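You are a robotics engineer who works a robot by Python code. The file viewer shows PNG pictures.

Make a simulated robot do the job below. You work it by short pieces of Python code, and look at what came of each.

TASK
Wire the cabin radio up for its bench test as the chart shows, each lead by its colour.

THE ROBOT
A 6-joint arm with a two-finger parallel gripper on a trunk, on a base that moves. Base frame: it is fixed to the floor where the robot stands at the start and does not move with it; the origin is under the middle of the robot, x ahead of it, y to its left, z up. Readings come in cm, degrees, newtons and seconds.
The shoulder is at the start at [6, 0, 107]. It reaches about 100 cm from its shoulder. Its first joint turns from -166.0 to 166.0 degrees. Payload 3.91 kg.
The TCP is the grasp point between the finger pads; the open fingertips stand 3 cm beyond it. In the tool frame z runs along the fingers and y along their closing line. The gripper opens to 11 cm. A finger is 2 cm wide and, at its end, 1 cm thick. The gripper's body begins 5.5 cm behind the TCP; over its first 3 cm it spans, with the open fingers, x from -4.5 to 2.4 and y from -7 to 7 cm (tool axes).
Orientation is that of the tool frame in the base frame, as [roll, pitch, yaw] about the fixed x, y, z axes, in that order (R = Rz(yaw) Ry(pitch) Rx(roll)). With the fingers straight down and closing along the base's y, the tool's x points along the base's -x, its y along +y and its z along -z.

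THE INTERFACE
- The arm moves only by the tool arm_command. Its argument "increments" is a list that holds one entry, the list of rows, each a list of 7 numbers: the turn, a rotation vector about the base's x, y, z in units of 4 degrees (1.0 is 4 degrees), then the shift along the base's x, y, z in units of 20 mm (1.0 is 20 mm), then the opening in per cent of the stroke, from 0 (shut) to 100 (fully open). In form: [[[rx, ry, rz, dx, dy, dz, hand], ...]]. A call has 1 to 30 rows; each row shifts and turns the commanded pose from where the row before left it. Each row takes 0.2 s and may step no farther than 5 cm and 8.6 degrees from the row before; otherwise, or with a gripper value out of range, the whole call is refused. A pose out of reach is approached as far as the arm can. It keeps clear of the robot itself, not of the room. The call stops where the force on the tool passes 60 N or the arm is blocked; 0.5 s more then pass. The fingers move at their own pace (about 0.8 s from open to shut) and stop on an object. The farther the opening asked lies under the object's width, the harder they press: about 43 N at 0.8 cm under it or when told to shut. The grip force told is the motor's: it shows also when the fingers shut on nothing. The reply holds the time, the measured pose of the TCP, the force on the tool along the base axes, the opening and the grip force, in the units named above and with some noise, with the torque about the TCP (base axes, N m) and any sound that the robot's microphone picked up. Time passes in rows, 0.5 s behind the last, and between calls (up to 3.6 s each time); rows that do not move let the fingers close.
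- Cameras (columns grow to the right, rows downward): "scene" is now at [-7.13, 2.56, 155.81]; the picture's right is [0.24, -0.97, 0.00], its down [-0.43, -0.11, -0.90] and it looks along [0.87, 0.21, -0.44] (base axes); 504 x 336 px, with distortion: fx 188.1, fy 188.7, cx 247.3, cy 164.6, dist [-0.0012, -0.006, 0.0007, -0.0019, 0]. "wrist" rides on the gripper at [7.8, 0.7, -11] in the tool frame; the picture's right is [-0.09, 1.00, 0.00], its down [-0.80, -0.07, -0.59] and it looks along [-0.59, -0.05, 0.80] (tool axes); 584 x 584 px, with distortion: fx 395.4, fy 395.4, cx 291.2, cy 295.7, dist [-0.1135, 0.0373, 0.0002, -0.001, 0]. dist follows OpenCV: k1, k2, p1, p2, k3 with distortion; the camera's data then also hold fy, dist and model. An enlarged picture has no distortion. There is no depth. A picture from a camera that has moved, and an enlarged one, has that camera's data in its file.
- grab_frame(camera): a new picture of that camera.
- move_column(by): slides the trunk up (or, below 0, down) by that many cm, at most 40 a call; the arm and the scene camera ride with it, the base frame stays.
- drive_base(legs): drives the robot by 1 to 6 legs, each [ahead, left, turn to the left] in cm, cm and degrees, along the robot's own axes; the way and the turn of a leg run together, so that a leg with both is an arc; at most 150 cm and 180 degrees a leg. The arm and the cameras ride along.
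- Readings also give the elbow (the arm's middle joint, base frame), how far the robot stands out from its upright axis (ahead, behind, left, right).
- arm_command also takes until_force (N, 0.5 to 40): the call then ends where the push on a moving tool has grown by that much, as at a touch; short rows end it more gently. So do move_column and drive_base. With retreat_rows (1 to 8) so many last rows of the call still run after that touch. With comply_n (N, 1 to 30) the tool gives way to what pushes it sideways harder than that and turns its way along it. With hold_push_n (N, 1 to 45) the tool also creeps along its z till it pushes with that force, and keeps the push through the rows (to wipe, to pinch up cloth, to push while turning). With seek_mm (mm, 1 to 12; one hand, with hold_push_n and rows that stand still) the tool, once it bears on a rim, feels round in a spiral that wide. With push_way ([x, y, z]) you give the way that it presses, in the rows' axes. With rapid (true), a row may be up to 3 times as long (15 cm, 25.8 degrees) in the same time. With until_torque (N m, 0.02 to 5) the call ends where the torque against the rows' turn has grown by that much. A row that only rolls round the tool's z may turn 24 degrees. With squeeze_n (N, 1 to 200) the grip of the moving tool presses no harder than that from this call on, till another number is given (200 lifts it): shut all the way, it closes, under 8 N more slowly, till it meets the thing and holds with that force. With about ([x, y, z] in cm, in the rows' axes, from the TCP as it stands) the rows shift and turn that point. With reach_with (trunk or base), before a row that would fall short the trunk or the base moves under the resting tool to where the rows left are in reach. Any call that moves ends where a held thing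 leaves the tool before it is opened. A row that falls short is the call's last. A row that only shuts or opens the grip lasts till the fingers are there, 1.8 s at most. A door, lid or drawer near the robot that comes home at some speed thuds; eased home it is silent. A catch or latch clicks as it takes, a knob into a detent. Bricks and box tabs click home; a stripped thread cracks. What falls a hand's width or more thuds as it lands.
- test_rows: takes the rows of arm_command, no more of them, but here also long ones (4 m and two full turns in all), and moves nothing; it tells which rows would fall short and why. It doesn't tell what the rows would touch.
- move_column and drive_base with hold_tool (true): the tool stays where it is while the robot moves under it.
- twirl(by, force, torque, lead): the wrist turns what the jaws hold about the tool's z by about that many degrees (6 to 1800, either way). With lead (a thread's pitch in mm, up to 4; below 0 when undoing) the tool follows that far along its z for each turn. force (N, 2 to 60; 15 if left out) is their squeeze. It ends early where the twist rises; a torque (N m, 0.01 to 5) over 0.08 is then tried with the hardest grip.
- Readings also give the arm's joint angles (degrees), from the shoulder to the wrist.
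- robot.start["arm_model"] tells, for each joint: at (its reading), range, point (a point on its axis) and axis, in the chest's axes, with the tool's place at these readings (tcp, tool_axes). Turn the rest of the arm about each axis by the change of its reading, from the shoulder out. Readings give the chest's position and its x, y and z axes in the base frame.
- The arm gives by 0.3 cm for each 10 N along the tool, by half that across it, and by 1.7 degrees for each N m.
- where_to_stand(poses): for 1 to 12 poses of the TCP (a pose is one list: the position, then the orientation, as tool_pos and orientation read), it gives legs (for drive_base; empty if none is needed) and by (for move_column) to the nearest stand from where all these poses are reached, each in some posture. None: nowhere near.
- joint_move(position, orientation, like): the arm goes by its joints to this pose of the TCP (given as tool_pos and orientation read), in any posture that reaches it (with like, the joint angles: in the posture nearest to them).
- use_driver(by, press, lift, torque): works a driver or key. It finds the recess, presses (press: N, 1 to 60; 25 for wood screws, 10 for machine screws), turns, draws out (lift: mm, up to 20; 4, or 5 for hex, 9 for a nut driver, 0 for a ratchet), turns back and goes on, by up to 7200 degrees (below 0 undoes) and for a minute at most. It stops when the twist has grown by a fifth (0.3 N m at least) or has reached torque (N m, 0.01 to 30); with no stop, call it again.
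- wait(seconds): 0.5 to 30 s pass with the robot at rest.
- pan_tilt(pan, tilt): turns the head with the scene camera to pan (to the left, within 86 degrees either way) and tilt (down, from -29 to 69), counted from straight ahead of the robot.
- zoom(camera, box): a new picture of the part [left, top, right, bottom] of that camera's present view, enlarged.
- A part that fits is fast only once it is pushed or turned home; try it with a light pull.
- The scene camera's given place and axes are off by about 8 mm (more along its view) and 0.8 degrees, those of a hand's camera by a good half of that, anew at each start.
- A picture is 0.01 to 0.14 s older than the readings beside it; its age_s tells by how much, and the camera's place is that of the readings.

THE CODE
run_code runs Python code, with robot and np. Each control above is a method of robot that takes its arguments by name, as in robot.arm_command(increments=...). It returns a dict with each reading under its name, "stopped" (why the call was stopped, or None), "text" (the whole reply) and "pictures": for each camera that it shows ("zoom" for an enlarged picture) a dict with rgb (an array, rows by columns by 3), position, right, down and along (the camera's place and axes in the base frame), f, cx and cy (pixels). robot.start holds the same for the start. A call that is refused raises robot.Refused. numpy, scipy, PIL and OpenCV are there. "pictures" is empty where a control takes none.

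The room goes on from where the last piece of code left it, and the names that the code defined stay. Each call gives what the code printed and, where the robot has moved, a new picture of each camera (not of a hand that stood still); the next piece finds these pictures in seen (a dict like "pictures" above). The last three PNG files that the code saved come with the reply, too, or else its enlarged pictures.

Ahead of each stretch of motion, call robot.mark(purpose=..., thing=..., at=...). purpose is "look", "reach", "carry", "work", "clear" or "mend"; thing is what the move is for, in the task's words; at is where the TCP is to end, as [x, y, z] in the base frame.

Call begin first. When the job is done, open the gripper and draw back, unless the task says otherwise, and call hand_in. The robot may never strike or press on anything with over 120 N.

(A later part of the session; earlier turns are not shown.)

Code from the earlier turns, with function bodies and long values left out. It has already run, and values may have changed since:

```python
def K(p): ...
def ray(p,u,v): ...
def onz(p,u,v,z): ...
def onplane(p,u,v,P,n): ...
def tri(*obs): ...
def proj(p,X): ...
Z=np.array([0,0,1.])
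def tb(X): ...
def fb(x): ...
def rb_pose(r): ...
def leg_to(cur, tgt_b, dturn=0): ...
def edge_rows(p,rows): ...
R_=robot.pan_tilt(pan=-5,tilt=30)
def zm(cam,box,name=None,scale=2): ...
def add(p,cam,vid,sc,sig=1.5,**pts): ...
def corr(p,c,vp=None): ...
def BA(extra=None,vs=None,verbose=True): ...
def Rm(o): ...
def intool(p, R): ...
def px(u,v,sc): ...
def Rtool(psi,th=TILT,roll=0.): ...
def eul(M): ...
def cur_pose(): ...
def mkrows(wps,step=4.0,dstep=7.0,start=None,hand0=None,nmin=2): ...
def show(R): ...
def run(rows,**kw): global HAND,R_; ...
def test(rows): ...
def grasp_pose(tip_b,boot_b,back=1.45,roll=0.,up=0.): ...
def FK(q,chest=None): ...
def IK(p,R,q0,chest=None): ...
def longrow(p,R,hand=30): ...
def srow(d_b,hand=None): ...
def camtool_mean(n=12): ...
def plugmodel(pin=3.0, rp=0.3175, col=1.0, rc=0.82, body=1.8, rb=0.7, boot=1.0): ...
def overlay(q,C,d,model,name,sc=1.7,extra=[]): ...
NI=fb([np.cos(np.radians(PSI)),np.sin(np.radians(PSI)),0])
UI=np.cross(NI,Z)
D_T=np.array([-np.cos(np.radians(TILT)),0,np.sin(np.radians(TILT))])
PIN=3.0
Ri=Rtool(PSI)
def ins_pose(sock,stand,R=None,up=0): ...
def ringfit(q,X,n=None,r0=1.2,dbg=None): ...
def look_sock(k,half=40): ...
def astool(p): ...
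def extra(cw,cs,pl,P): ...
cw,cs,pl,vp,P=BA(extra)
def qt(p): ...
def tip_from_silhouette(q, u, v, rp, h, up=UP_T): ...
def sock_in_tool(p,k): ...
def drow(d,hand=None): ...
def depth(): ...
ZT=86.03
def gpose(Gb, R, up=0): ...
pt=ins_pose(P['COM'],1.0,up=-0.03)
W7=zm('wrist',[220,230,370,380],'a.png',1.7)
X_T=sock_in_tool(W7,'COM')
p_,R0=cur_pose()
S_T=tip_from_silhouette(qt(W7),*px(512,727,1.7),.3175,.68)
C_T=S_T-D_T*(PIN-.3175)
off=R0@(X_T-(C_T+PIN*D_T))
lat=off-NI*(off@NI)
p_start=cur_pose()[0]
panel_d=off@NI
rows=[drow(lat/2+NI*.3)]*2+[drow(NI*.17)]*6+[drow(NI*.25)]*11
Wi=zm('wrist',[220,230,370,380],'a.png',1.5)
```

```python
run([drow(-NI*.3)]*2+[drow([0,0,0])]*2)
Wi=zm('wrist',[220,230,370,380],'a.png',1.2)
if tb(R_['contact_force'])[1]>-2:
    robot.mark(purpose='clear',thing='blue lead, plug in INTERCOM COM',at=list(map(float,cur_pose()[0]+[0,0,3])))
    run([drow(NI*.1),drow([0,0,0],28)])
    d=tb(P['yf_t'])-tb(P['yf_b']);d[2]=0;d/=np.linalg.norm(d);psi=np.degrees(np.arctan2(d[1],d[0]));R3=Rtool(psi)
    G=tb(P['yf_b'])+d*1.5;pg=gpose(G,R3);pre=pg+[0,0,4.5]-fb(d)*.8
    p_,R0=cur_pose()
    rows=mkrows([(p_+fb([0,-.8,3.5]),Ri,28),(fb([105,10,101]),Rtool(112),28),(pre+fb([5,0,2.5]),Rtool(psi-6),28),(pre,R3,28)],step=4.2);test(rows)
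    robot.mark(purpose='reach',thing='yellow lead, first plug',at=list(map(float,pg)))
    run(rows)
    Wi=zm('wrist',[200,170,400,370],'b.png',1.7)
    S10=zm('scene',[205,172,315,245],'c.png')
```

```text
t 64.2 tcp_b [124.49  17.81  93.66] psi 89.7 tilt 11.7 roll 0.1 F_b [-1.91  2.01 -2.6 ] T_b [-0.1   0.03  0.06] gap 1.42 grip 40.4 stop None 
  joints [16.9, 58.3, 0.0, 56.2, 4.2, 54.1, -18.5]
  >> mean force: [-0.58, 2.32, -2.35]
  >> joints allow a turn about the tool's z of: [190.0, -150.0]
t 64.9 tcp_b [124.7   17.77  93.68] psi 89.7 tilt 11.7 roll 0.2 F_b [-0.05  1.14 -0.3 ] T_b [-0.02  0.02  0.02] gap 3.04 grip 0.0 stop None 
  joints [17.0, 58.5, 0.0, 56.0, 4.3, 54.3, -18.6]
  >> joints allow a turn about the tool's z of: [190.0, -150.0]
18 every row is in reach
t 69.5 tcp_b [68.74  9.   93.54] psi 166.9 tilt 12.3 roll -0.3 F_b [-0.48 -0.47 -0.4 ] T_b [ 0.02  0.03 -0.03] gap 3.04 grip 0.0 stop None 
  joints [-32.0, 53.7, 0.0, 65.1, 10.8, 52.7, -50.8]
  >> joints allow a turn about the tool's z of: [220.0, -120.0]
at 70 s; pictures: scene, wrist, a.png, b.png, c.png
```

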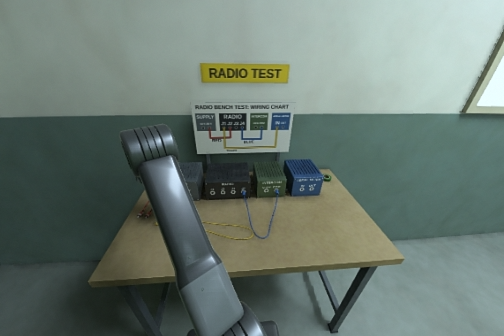

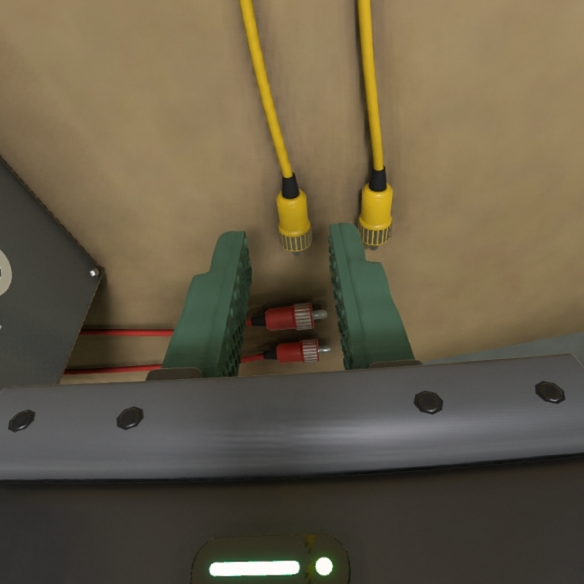

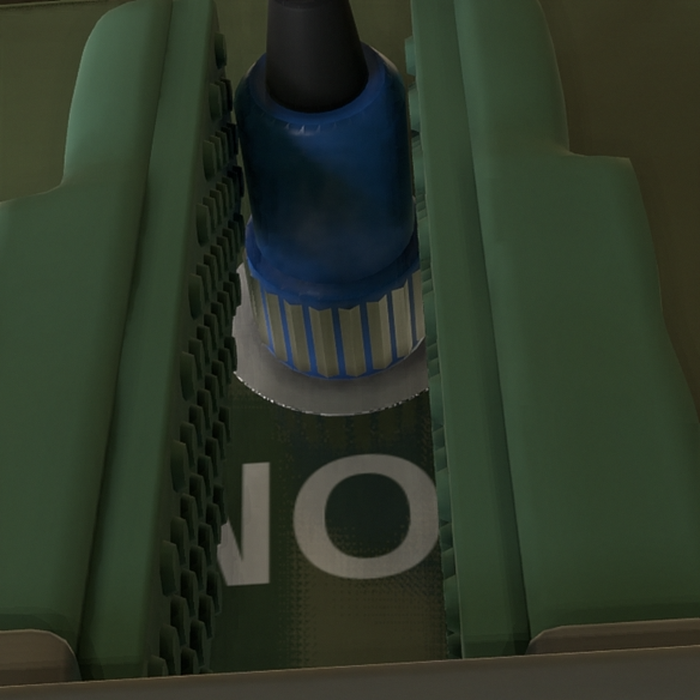

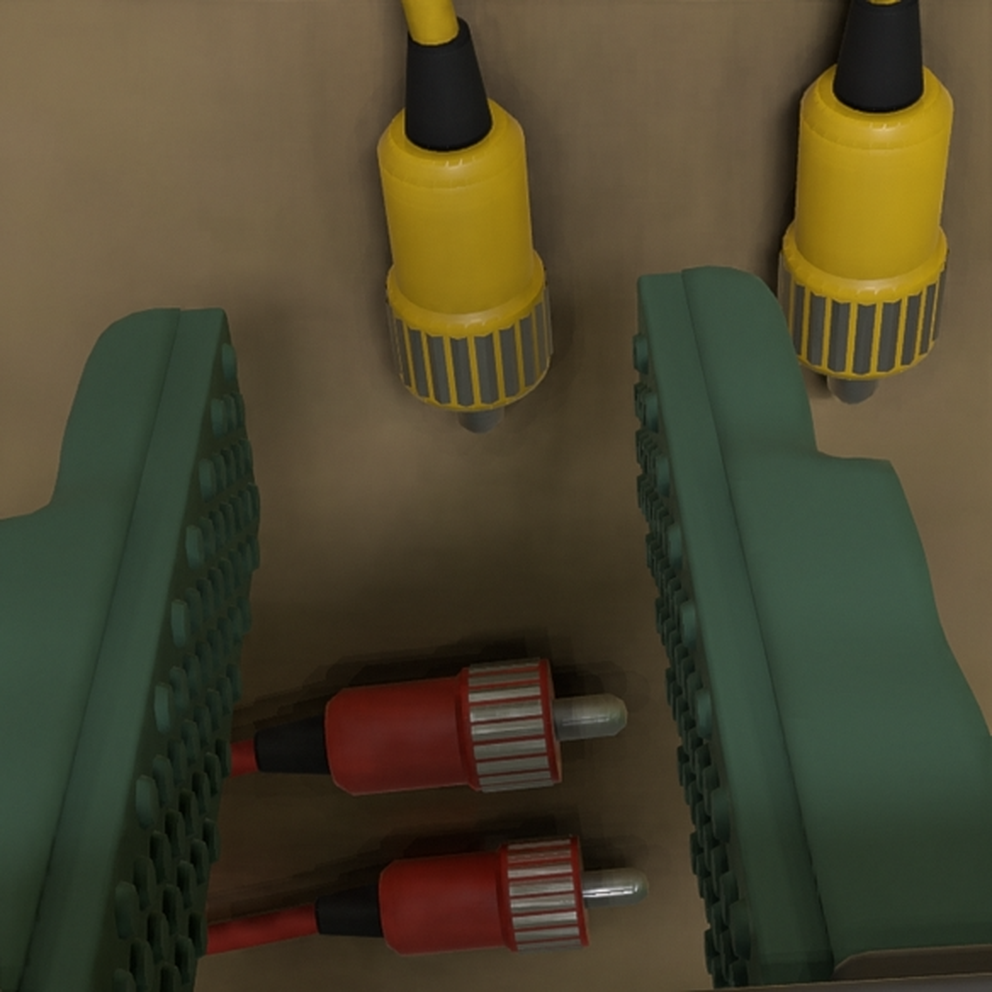

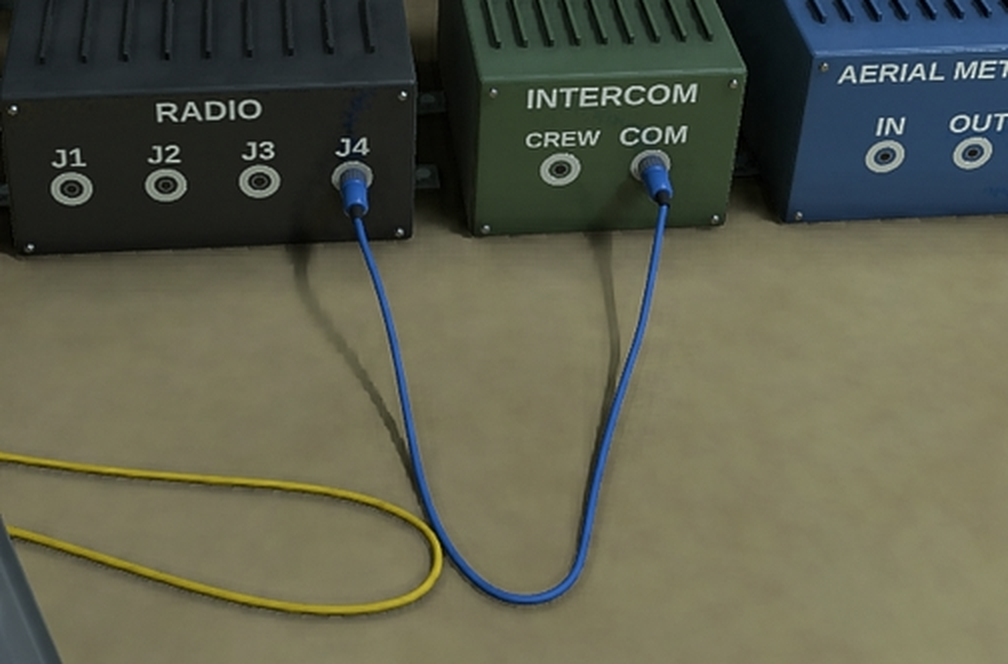

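```python
q=corr(Wi,cw);h=ZT+.85
for nm,(l_,r_) in dict(collar=((391,340),(552,330)),body=((382,190),(527,180)),pin=((458,415),(504,412))).items():
    a_=onz(q,*px(*l_,1.7),h);b_=onz(q,*px(*r_,1.7),h);print(nm,np.linalg.norm(a_-b_),tb((a_+b_)/2))
bo=tb(onz(q,*px(437,31,1.7),h));sp=tb(onz(q,*px(481,410,1.7),h));print(bo,sp,np.linalg.norm(sp-bo),np.degrees(np.arctan2(*(sp-bo)[1::-1])))
for nm,uv in dict(boot=(256,753),bodyrear=(330,744),colrear=(466,728),colfront=(554,721),tip=(628,713)).items(): print(nm,tb(onz(q,*px(*uv,1.7),h)))
d=(sp-bo)/np.linalg.norm(sp-bo)
YM=plugmodel(pin=1.0,rp=.27,rc=.87,rb=.75)
overlay(q,fb(bo+d*3.83),fb(d),YM,'a.png')
```

```text
collar 1.6454070291503127 [65.73  9.63 86.88]
body 1.3781070365774353 [67.54  9.24 86.88]
pin 0.48967481520387446 [64.67  9.85 86.88]
[69.15  8.89 86.88] [64.72  9.84 86.88] 4.534808622557807 167.98498263067435
boot [59.95 14.32 86.88]
bodyrear [59.82 13.36 86.88]
colrear [59.57 11.61 86.88]
colfront [59.34 10.51 86.88]
tip [59.2   9.58 86.88]
at 70 s; pictures: a.png
```

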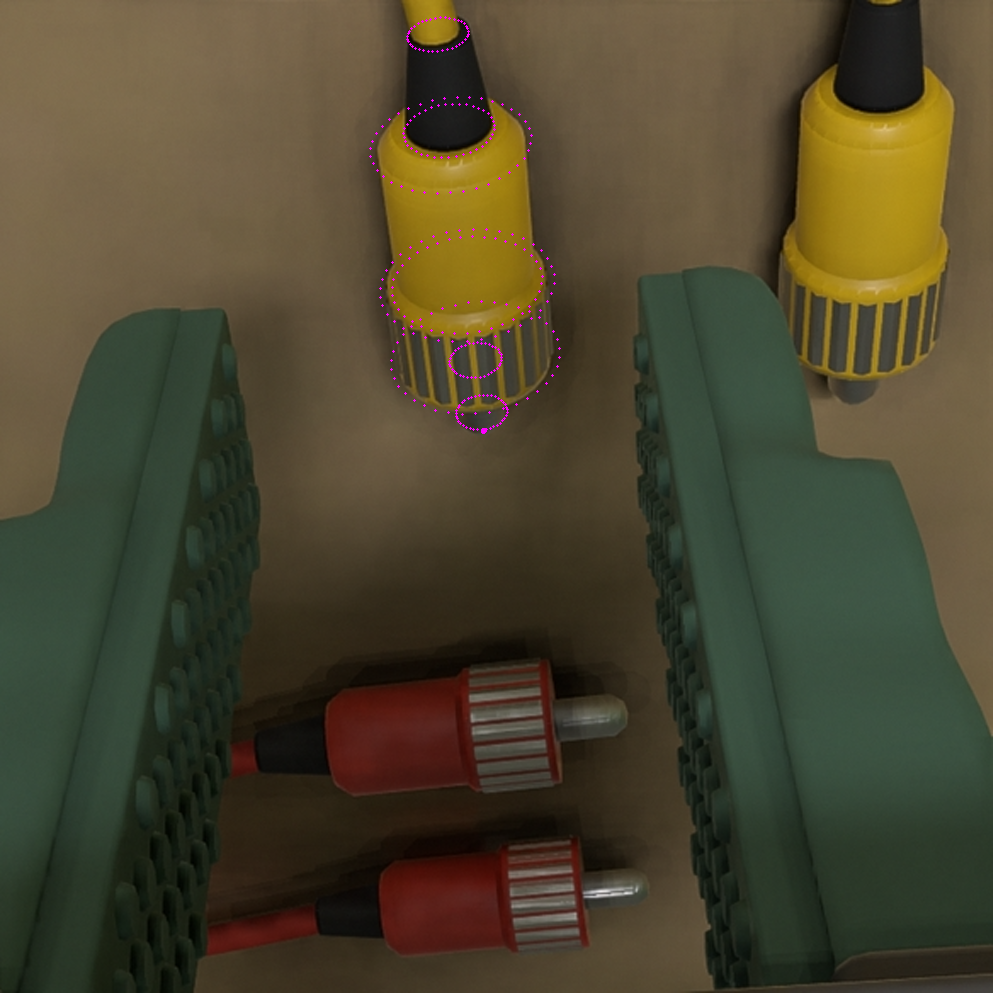

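```python
def grab(bo,d,back=1.55,hand=27,side=0.):
    d=np.array(d,float);d[2]=0;d/=np.linalg.norm(d)
    psi=np.degrees(np.arctan2(d[1],d[0]));R=Rtool(psi);pg=gpose(bo+d*back+np.cross(Z,d)*side,R)
    run(mkrows([(pg+[0,0,2.0],R,hand),(pg+[0,0,.4],R,hand)],step=1.8))
    run([srow([0,0,-.09])]*10+[srow([0,0,.06])],until_force=3,retreat_rows=1)
    p_,R0=cur_pose();low=tb(p_+R0@[1,0,3]);print('lowest corner',low)
    if low[2]<ZT+.25: run([srow([0,0,0],0)])
grab(bo,d)
Wi=zm('wrist',[220,210,370,360],'a.png',1.7)
```

```text
t 71.0 tcp_b [68.19  9.08 89.82] psi 168.4 tilt 11.8 roll -0.1 F_b [0.41 0.03 0.7 ] T_b [ 0.01  0.01 -0.01] gap 3.04 grip 0.0 stop None 
  joints [-32.5, 57.3, 0.0, 64.8, 10.9, 49.9, -52.1]
  >> joints allow a turn about the tool's z of: [220.0, -120.0]
t 73.4 tcp_b [68.08  9.   89.19] psi 168.4 tilt 11.8 roll -0.1 F_b [0.19 0.38 2.2 ] T_b [-0.03  0.01  0.03] gap 3.04 grip 0.0 stop None 
  joints [-32.6, 58.0, 0.0, 64.8, 11.0, 49.2, -52.2]
  >> joints allow a turn about the tool's z of: [220.0, -120.0]
lowest corner [68.44  8.93 86.05]
t 74.2 tcp_b [68.1   8.9  89.07] psi 168.4 tilt 11.7 roll 0.0 F_b [-0.9  -1.76  2.8 ] T_b [-0.05 -0.02  0.01] gap 1.45 grip 43.5 stop None 
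  joints [-32.6, 58.0, 0.0, 64.7, 11.0, 49.4, -52.1]
  >> mean force: [-0.42, -0.01, 2.81]
  >> joints allow a turn about the tool's z of: [220.0, -120.0]
at 74 s; pictures: scene, wrist, a.png
```

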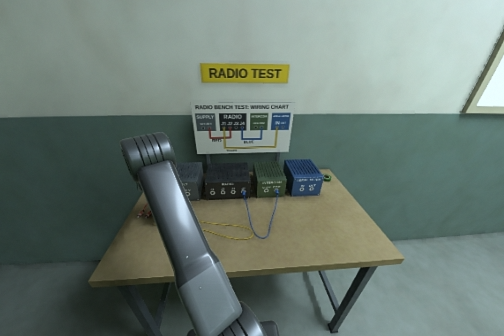

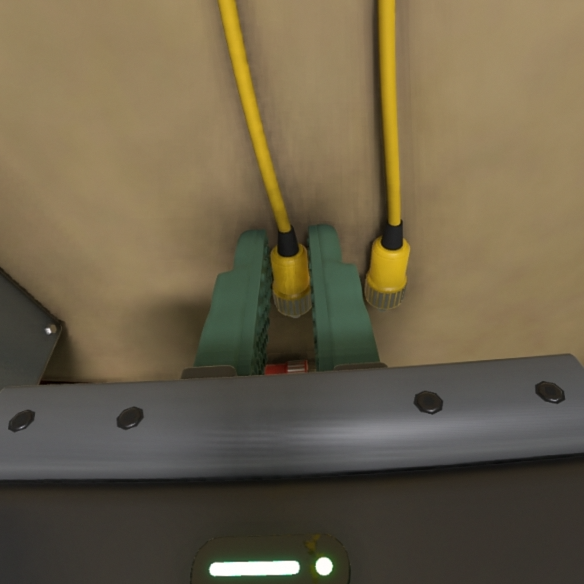

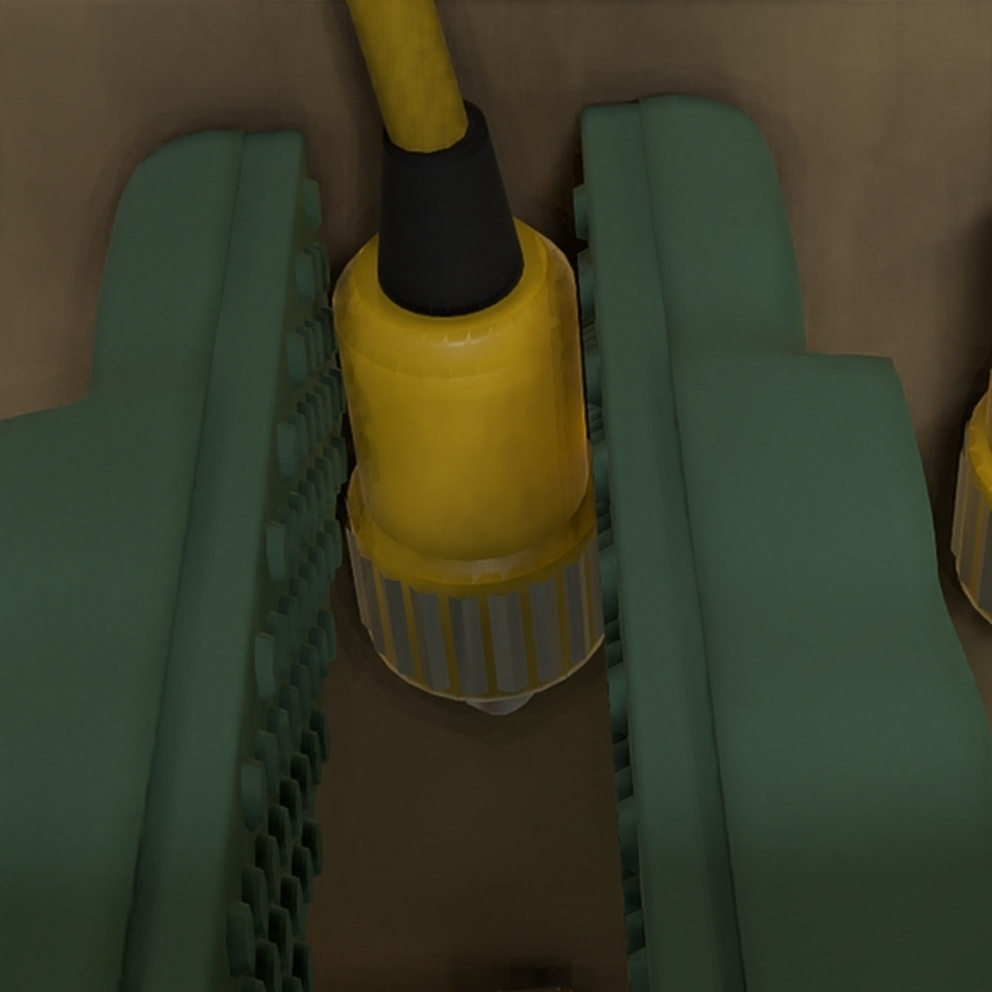

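```python
PIN=1.0;RP=.25
S_T=tip_from_silhouette(qt(Wi),*px(499,714,1.7),RP,.80);C_T=S_T-D_T*(PIN-RP);print(C_T)
YM=plugmodel(pin=1.0,rp=.25)
overlay(qt(Wi),C_T,D_T,YM,'b.png')
p_,R0=cur_pose()
pt=ins_pose(P['IN'],1.0,up=0);print(tb(pt))
rows=mkrows([(p_+fb([1,0,4]),Rtool(160),0),(fb([78,8,102.5]),Rtool(122),0),(fb([96,6.5,105]),Rtool(92),0),(fb([116,6.5,104]),Ri,0)],step=3.0,dstep=6.5);test(rows)
robot.mark(purpose='carry',thing='yellow lead, first plug to AERIAL METER IN',at=list(map(float,ins_pose(P['IN'],-PIN))))
run(rows)
S11=zm('scene',[130,170,290,277],'a.png')
```

```text
[-2.51  0.    2.93]
[139.    15.49  93.61]
22 every row is in reach
t 79.6 tcp_b [116.33   6.57 103.86] psi 89.7 tilt 12.1 roll -0.1 F_b [ 0.28 -0.22  0.7 ] T_b [ 0.01 -0.04  0.03] gap 1.45 grip 42.6 stop None 
  joints [11.5, 36.0, 0.0, 80.5, 3.0, 51.7, -12.6]
  >> joints allow a turn about the tool's z of: [180.0, -160.0]
at 80 s; pictures: scene, wrist, b.png, a.png
```

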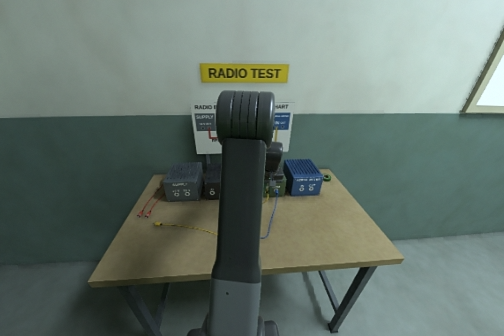

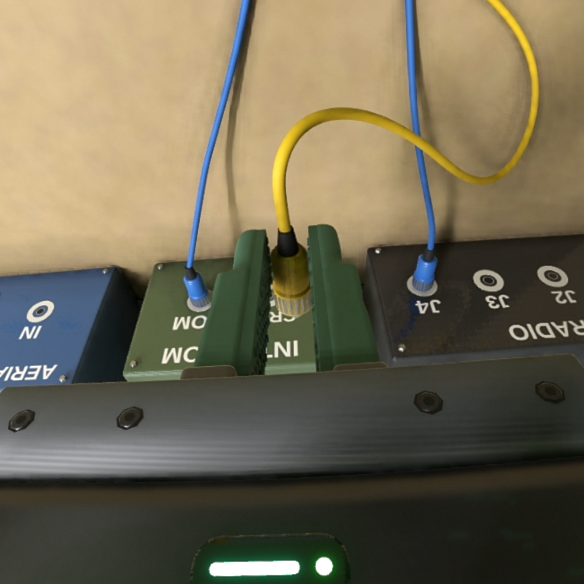

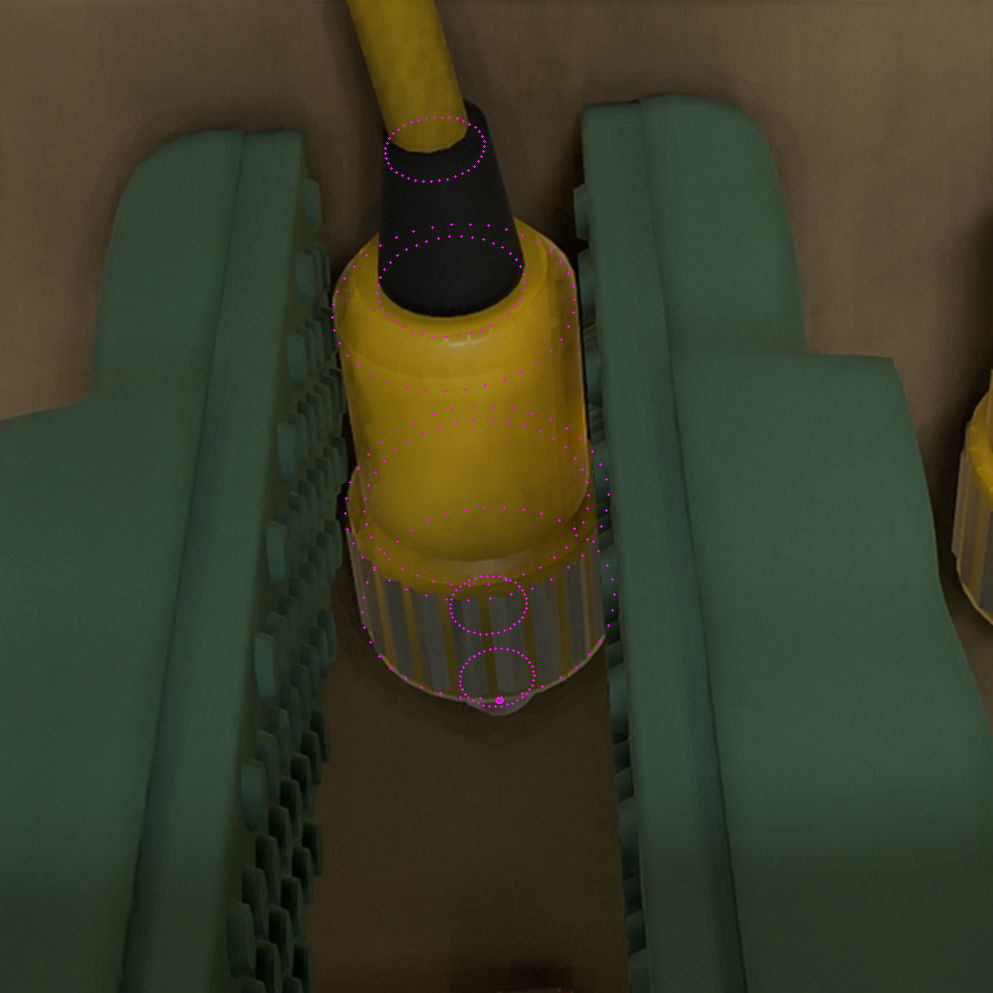

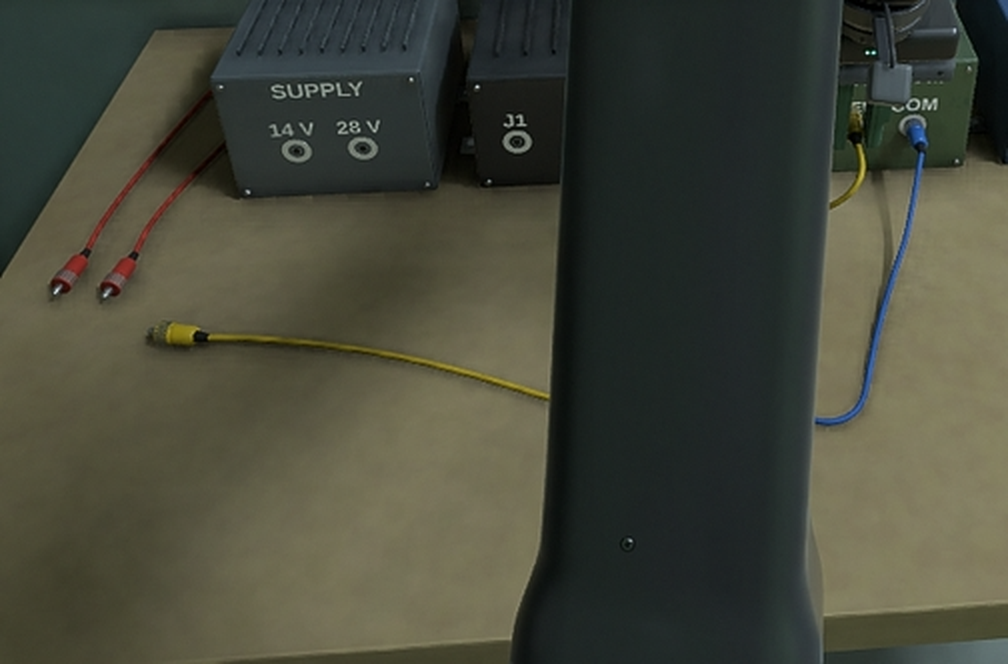

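```python
Za=zm('wrist',[390,240,460,310],'b.png',1);Zb=zm('wrist',[165,255,235,325],'c.png',1)
rows=mkrows([(fb([133,8.5,99]),Ri,0),(pt+fb([0,-2.0,.7]),Ri,0),(pt,Ri,0)],step=2.8);test(rows)
run(rows)
def aim(k,others=()):
    global W7,X_T,off,R0,p_
    W7=zm('wrist',[220,230,370,380])
    for o in others:
        try: look_sock(o,50)
        except Exception as e: print(o,e)
    X_T=sock_in_tool(W7,k)
    p_,R0=cur_pose();off=R0@(X_T-(C_T+PIN*D_T));print('tip->hole (u,n,z)',np.array([off@UI,off@NI,off[2]]))
    overlay(qt(W7),C_T,D_T,YM,'a.png',extra=[X_T,C_T+D_T*(PIN+off@NI)])
aim('IN',['OUT'])
```

```text
13 every row is in reach
t 82.8 tcp_b [138.9   15.46  93.86] psi 89.7 tilt 12.1 roll 0.0 F_b [-0.04 -0.54  0.1 ] T_b [-0.02  0.03 -0.02] gap 1.45 grip 42.9 stop None 
  joints [29.0, 64.1, 0.0, 43.5, 6.6, 61.8, -31.1]
  >> joints allow a turn about the tool's z of: [200.0, -140.0]
OUT [144.54  20.52  91.17] r 1.202 78 d [ 0.01 -0.   -0.1 ]
IN seen at [139.03  20.51  91.2 ] r 1.205 54
tip->hole (u,n,z) [ 0.18  1.18 -0.22]
at 83 s; pictures: scene, wrist, b.png, c.png, a.png
```

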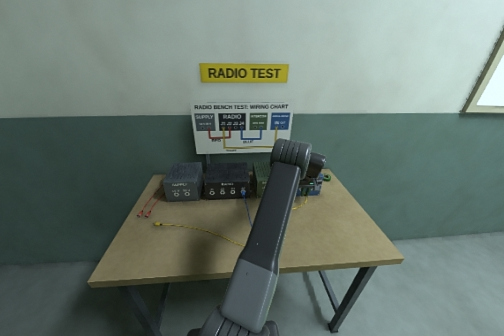

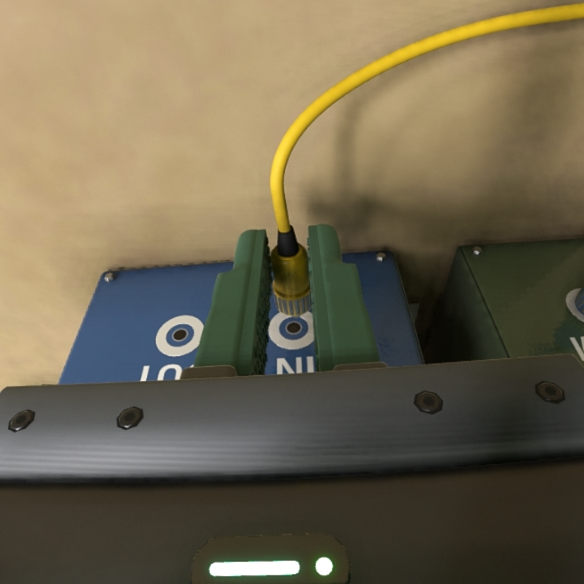

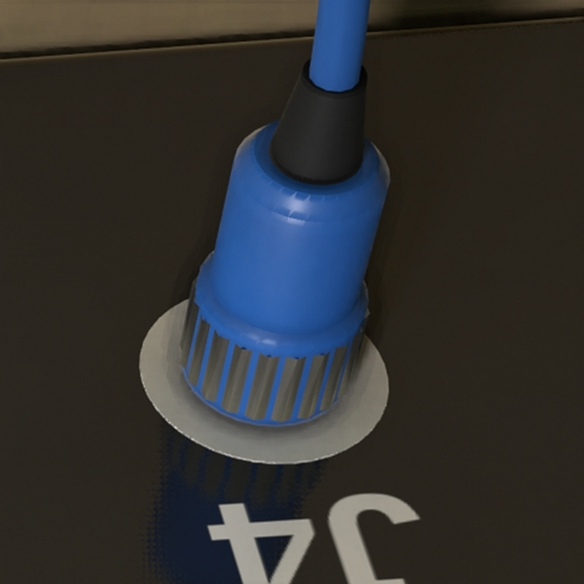

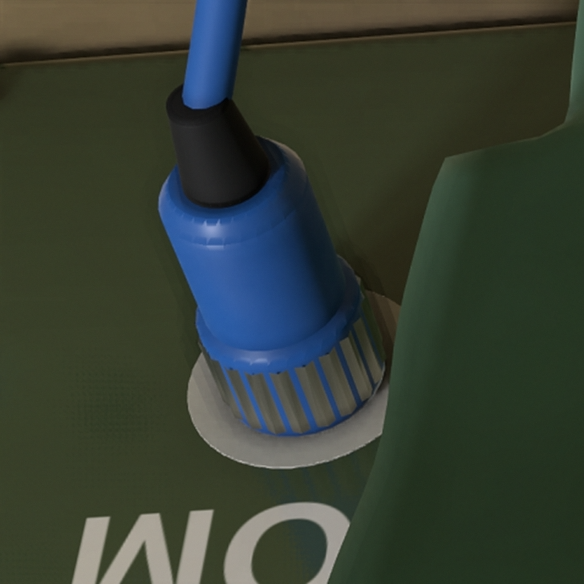

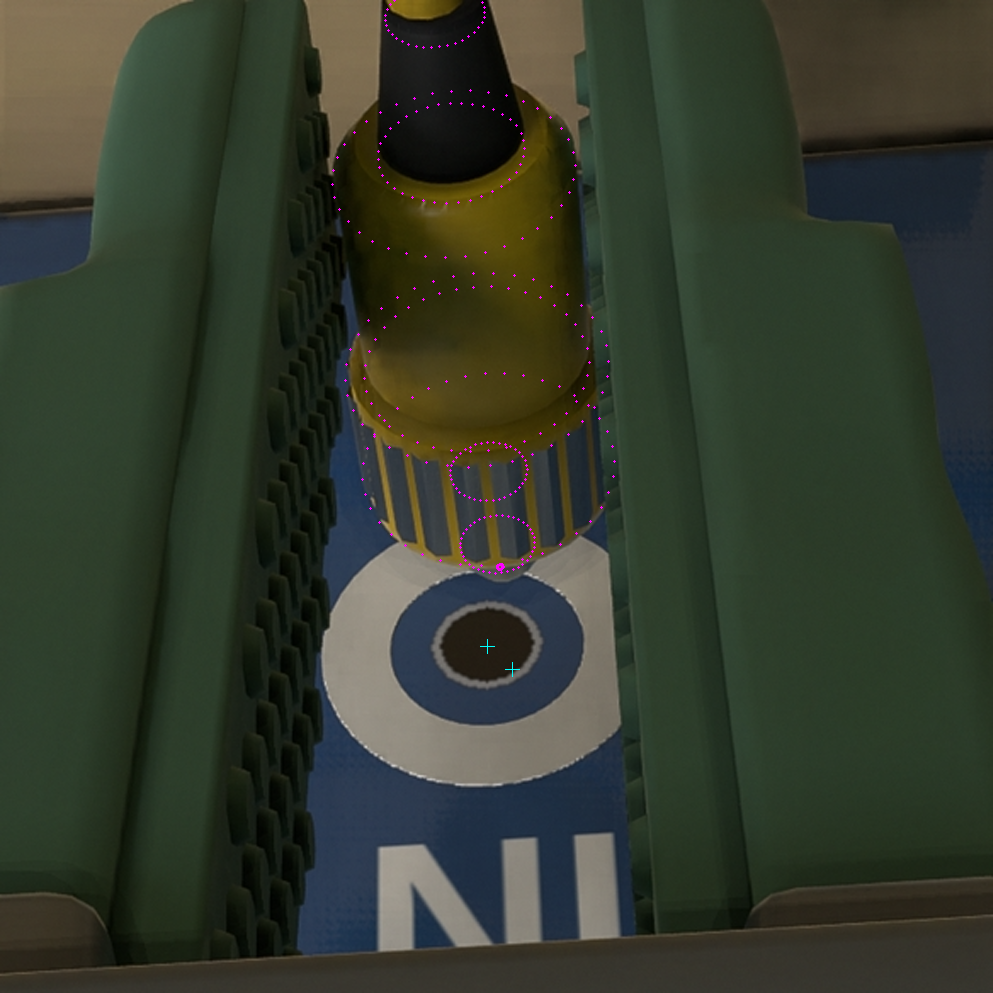

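```python
def start_push(thing):
    global lat,p_start,panel_d
    lat=off-NI*(off@NI);p_start=cur_pose()[0];panel_d=off@NI
    robot.mark(purpose='work',thing=thing,at=list(map(float,p_start+lat+NI*(panel_d+PIN))))
    a_=max(panel_d-.35,0.1)
    rows=[drow(lat*.4+NI*a_/3)]*2+[drow(lat*.2+NI*a_/3)]+[drow(NI*.13)]*int(np.ceil((panel_d-a_+PIN+.2)/.13))
    run(rows,until_force=8);print('depth',depth())
start_push('yellow lead, push plug into AERIAL METER IN')
Wi=zm('wrist',[220,230,370,380]);X_T=sock_in_tool(Wi,'IN');o2=cur_pose()[1]@(X_T-(C_T+PIN*D_T));print('tip->hole',np.array([o2@UI,o2@NI,o2[2]]))
overlay(qt(Wi),C_T,D_T,YM,'a.png',extra=[X_T])
```

```text
t 85.6 tcp_b [139.03  17.02  93.47] psi 89.7 tilt 12.1 roll -0.1 F_b [0.99 0.53 0.3 ] T_b [ 0.08 -0.05 -0.07] gap 1.45 grip 43.1 stop stopped in row 12: the force on the tool changed by as much as was asked; the commanded pose now lies on the row's line, as far along as the tool got 
  joints [28.4, 66.4, 0.0, 39.3, 6.3, 63.6, -30.2]
  >> joints allow a turn about the tool's z of: [200.0, -140.0]
  >> stopped in row 12: the force on the tool changed by as much as was asked; the commanded pose now lies on the row's line, as far along as the tool got
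depth 0.3872717611636205
IN seen at [138.96  20.57  91.38] r 1.200 34
tip->hole [-0.01 -0.49  0.11]
at 86 s; pictures: scene, wrist, a.png
```

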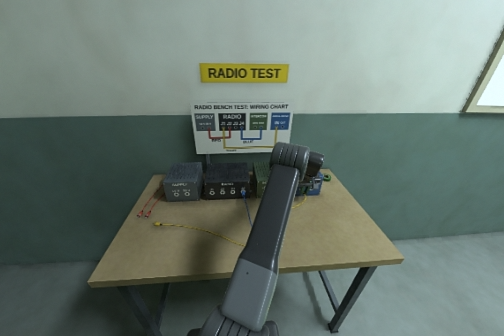

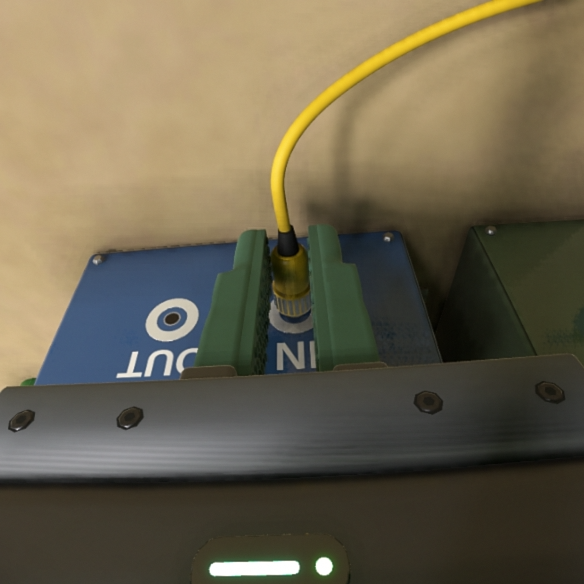

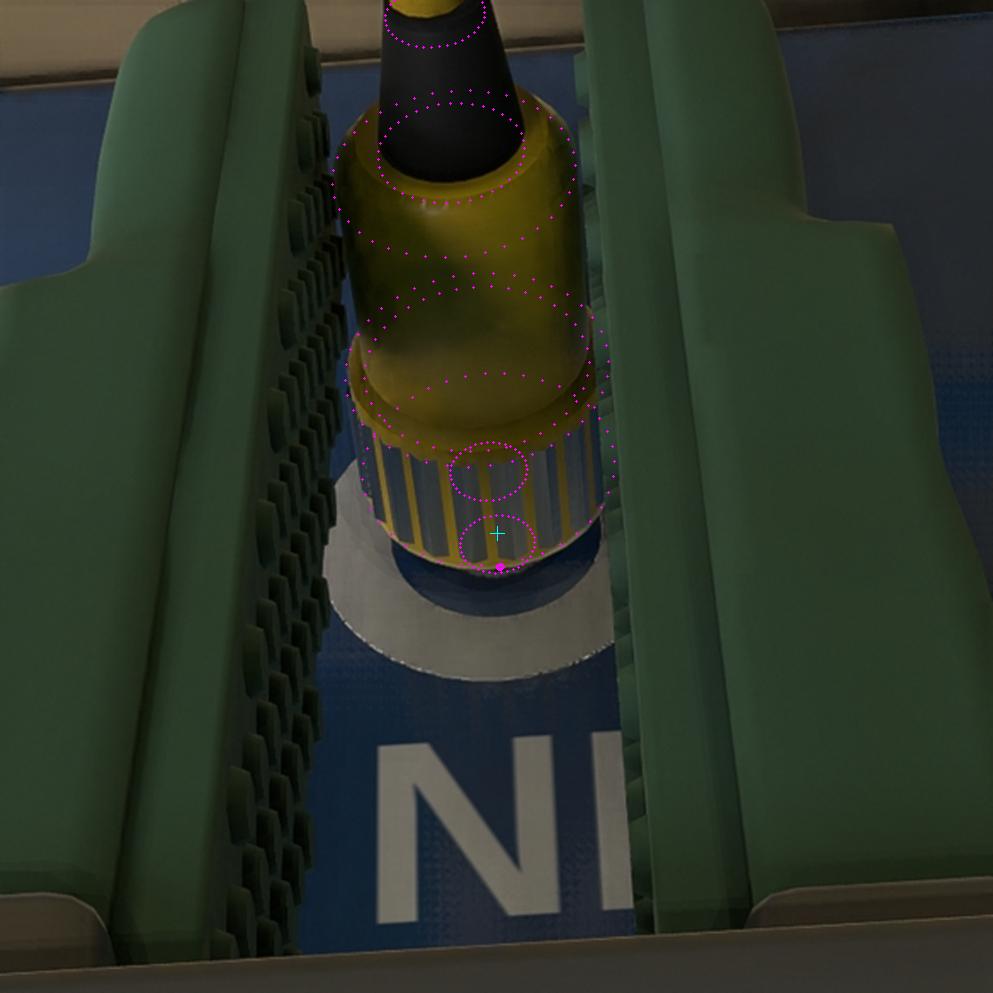

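```python
def home(dep,dz=0):
    Fl=np.array(R_['contact_force']);Fl=Fl-NI*(Fl@NI)
    n=int(np.ceil((PIN+.5-dep)/.11))
    run([drow(NI*.11+Fl*.01+Z*dz)]+[drow(NI*.11)]*(n-1),until_force=25);print('depth',depth())
home(.45,.03)
Wi=zm('wrist',[220,230,370,380],'a.png',1.5)
```

```text
t 87.8 tcp_b [139.05  17.74  93.54] psi 89.6 tilt 11.3 roll 0.0 F_b [ -0.45 -14.54   3.4 ] T_b [-0.27  0.02  0.  ] gap 1.45 grip 42.6 stop None 
  joints [28.1, 67.7, 0.0, 36.4, 5.9, 65.8, -29.6]
  >> joints allow a turn about the tool's z of: [200.0, -140.0]
  >> heard: snap
depth 1.098713416128078
at 88 s; pictures: scene, wrist, a.png
```

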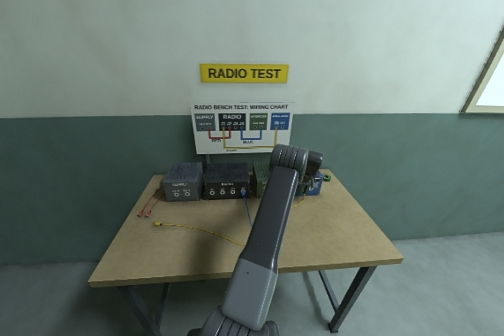

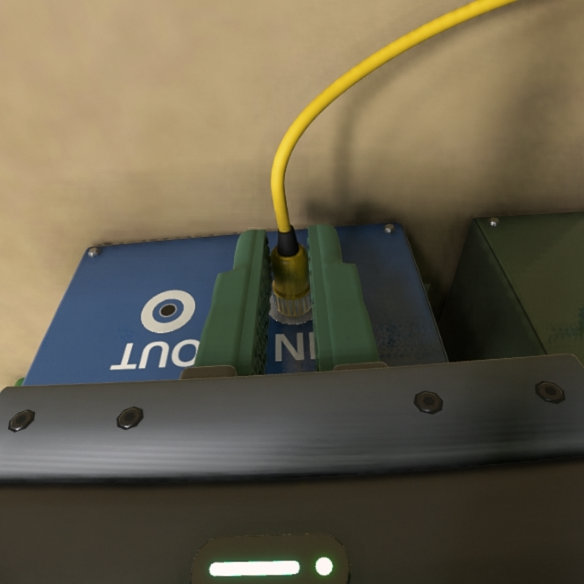

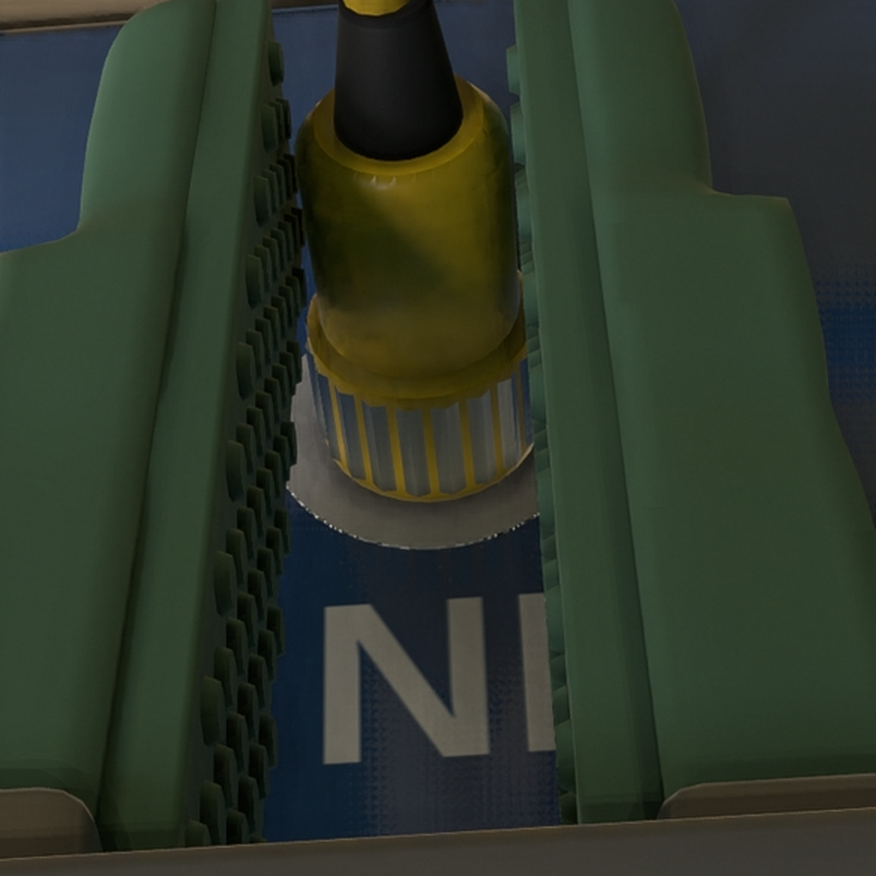

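```python
def pulltest():
    b=(-tb(R_['contact_force'])[1]+3)/24
    run([drow(-NI*b/2)]*2+[drow([0,0,0])]*2)
    return tb(R_['contact_force'])[1]
print(pulltest())
Wi=zm('wrist',[220,230,370,380],'a.png',1.0)
S12=zm('scene',[130,185,214,241],'b.png')
```

```text
t 88.7 tcp_b [139.02  17.7   93.49] psi 89.5 tilt 12.3 roll -0.2 F_b [4.31 4.86 0.  ] T_b [ 0.05 -0.08 -0.18] gap 1.45 grip 42.6 stop None 
  joints [28.2, 66.8, 0.0, 38.4, 6.0, 63.8, -29.7]
  >> mean force: [5.28, 1.96, -0.32]
  >> joints allow a turn about the tool's z of: [200.0, -140.0]
4.861458592481065
at 89 s; pictures: scene, wrist, a.png, b.png
```

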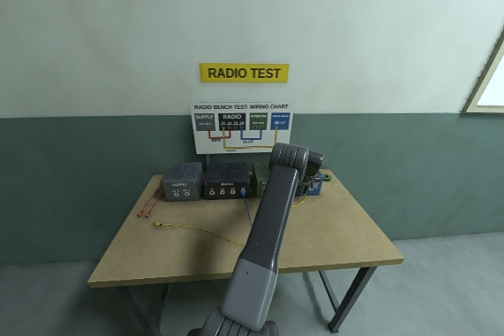

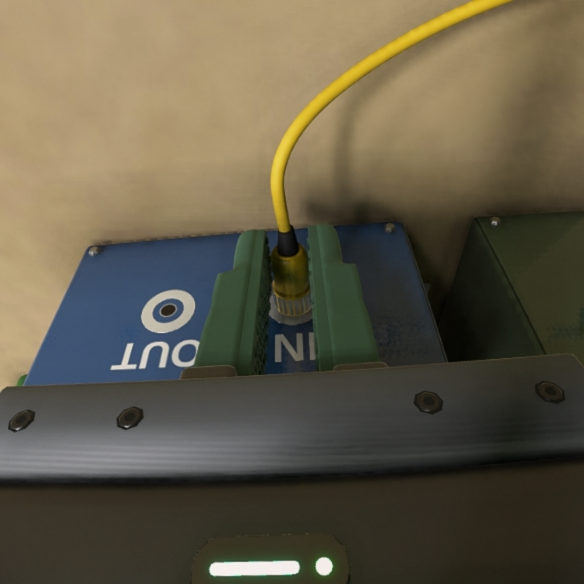

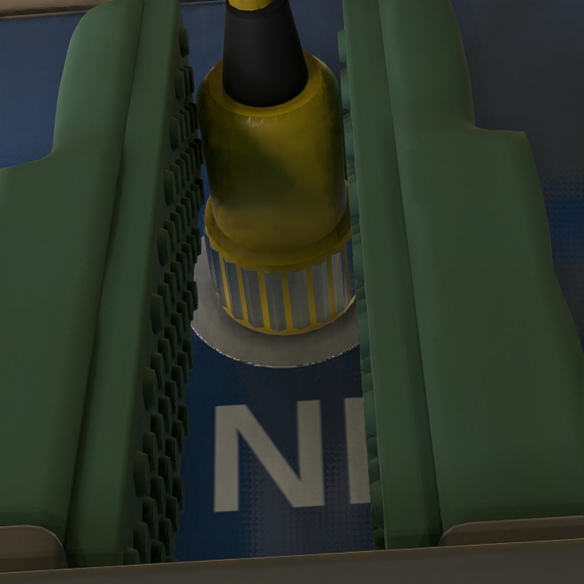

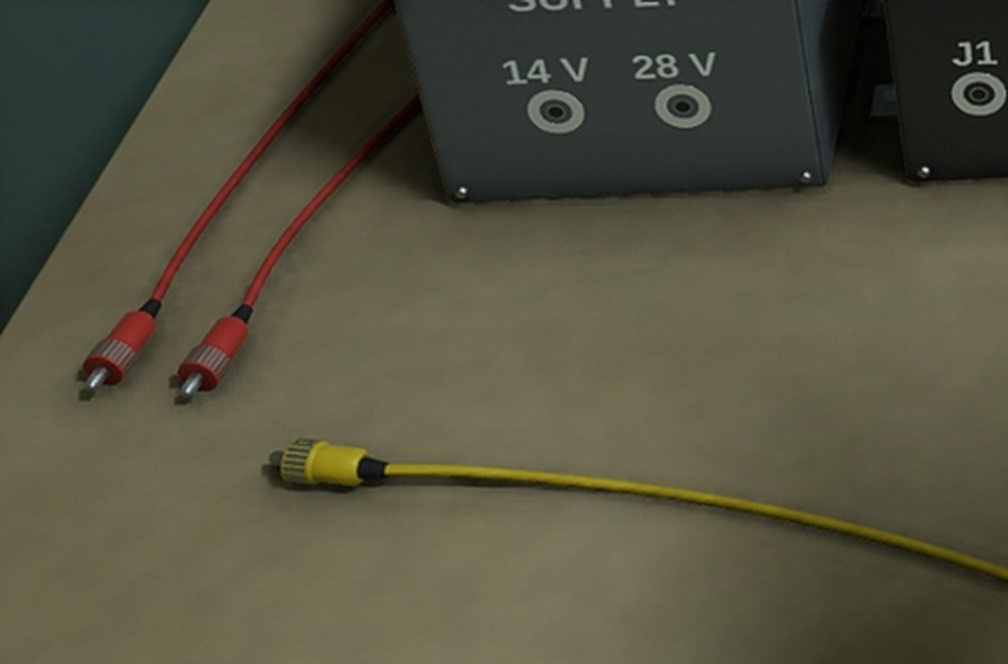

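```python
def release(thing):
    robot.mark(purpose='clear',thing=thing,at=list(map(float,cur_pose()[0]+[0,0,3])))
    F=np.array(R_['contact_force'])
    run([drow(F/35),drow([0,0,0],28)])
release('yellow lead, plug in AERIAL METER IN')
d=tb(P['yn_t'])-tb(P['yn_b']);d[2]=0;d/=np.linalg.norm(d);psi=np.degrees(np.arctan2(d[1],d[0]));R3=Rtool(psi)
G=tb(P['yn_b'])+d*1.5;pg=gpose(G,R3);pre=pg+[0,0,4.5]-fb(d)*.8
p_,R0=cur_pose()
rows=mkrows([(p_+fb([0,-1.2,3.8]),Ri,28),(fb([128,12,102]),Rtool(97),28),(fb([100,8,101.5]),Rtool(128),28),(pre+fb([5,0,2.5]),Rtool(psi-5),28),(pre,R3,28)],step=4.4);test(rows)
robot.mark(purpose='reach',thing='yellow lead, second plug',at=list(map(float,pg)))
run(rows)
Wi=zm('wrist',[200,150,400,350],'b.png',1.7)
S10=zm('scene',[205,172,335,259],'c.png')
```

```text
t 89.5 tcp_b [138.82  17.44  93.51] psi 89.5 tilt 12.2 roll -0.1 F_b [-0.21  1.3  -0.3 ] T_b [ 0.01  0.01 -0.02] gap 3.04 grip 0.0 stop None 
  joints [28.2, 66.8, 0.0, 38.2, 6.1, 64.2, -29.7]
  >> joints allow a turn about the tool's z of: [200.0, -140.0]
21 every row is in reach
t 94.6 tcp_b [68.15  4.89 93.92] psi 167.1 tilt 11.9 roll 0.4 F_b [-0.38 -0.44 -0.3 ] T_b [0. 0. 0.] gap 3.04 grip 0.2 stop None 
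  joints [-34.8, 50.2, 0.0, 71.9, 10.8, 49.6, -48.4]
  >> joints allow a turn about the tool's z of: [220.0, -120.0]
at 95 s; pictures: scene, wrist, b.png, c.png
```

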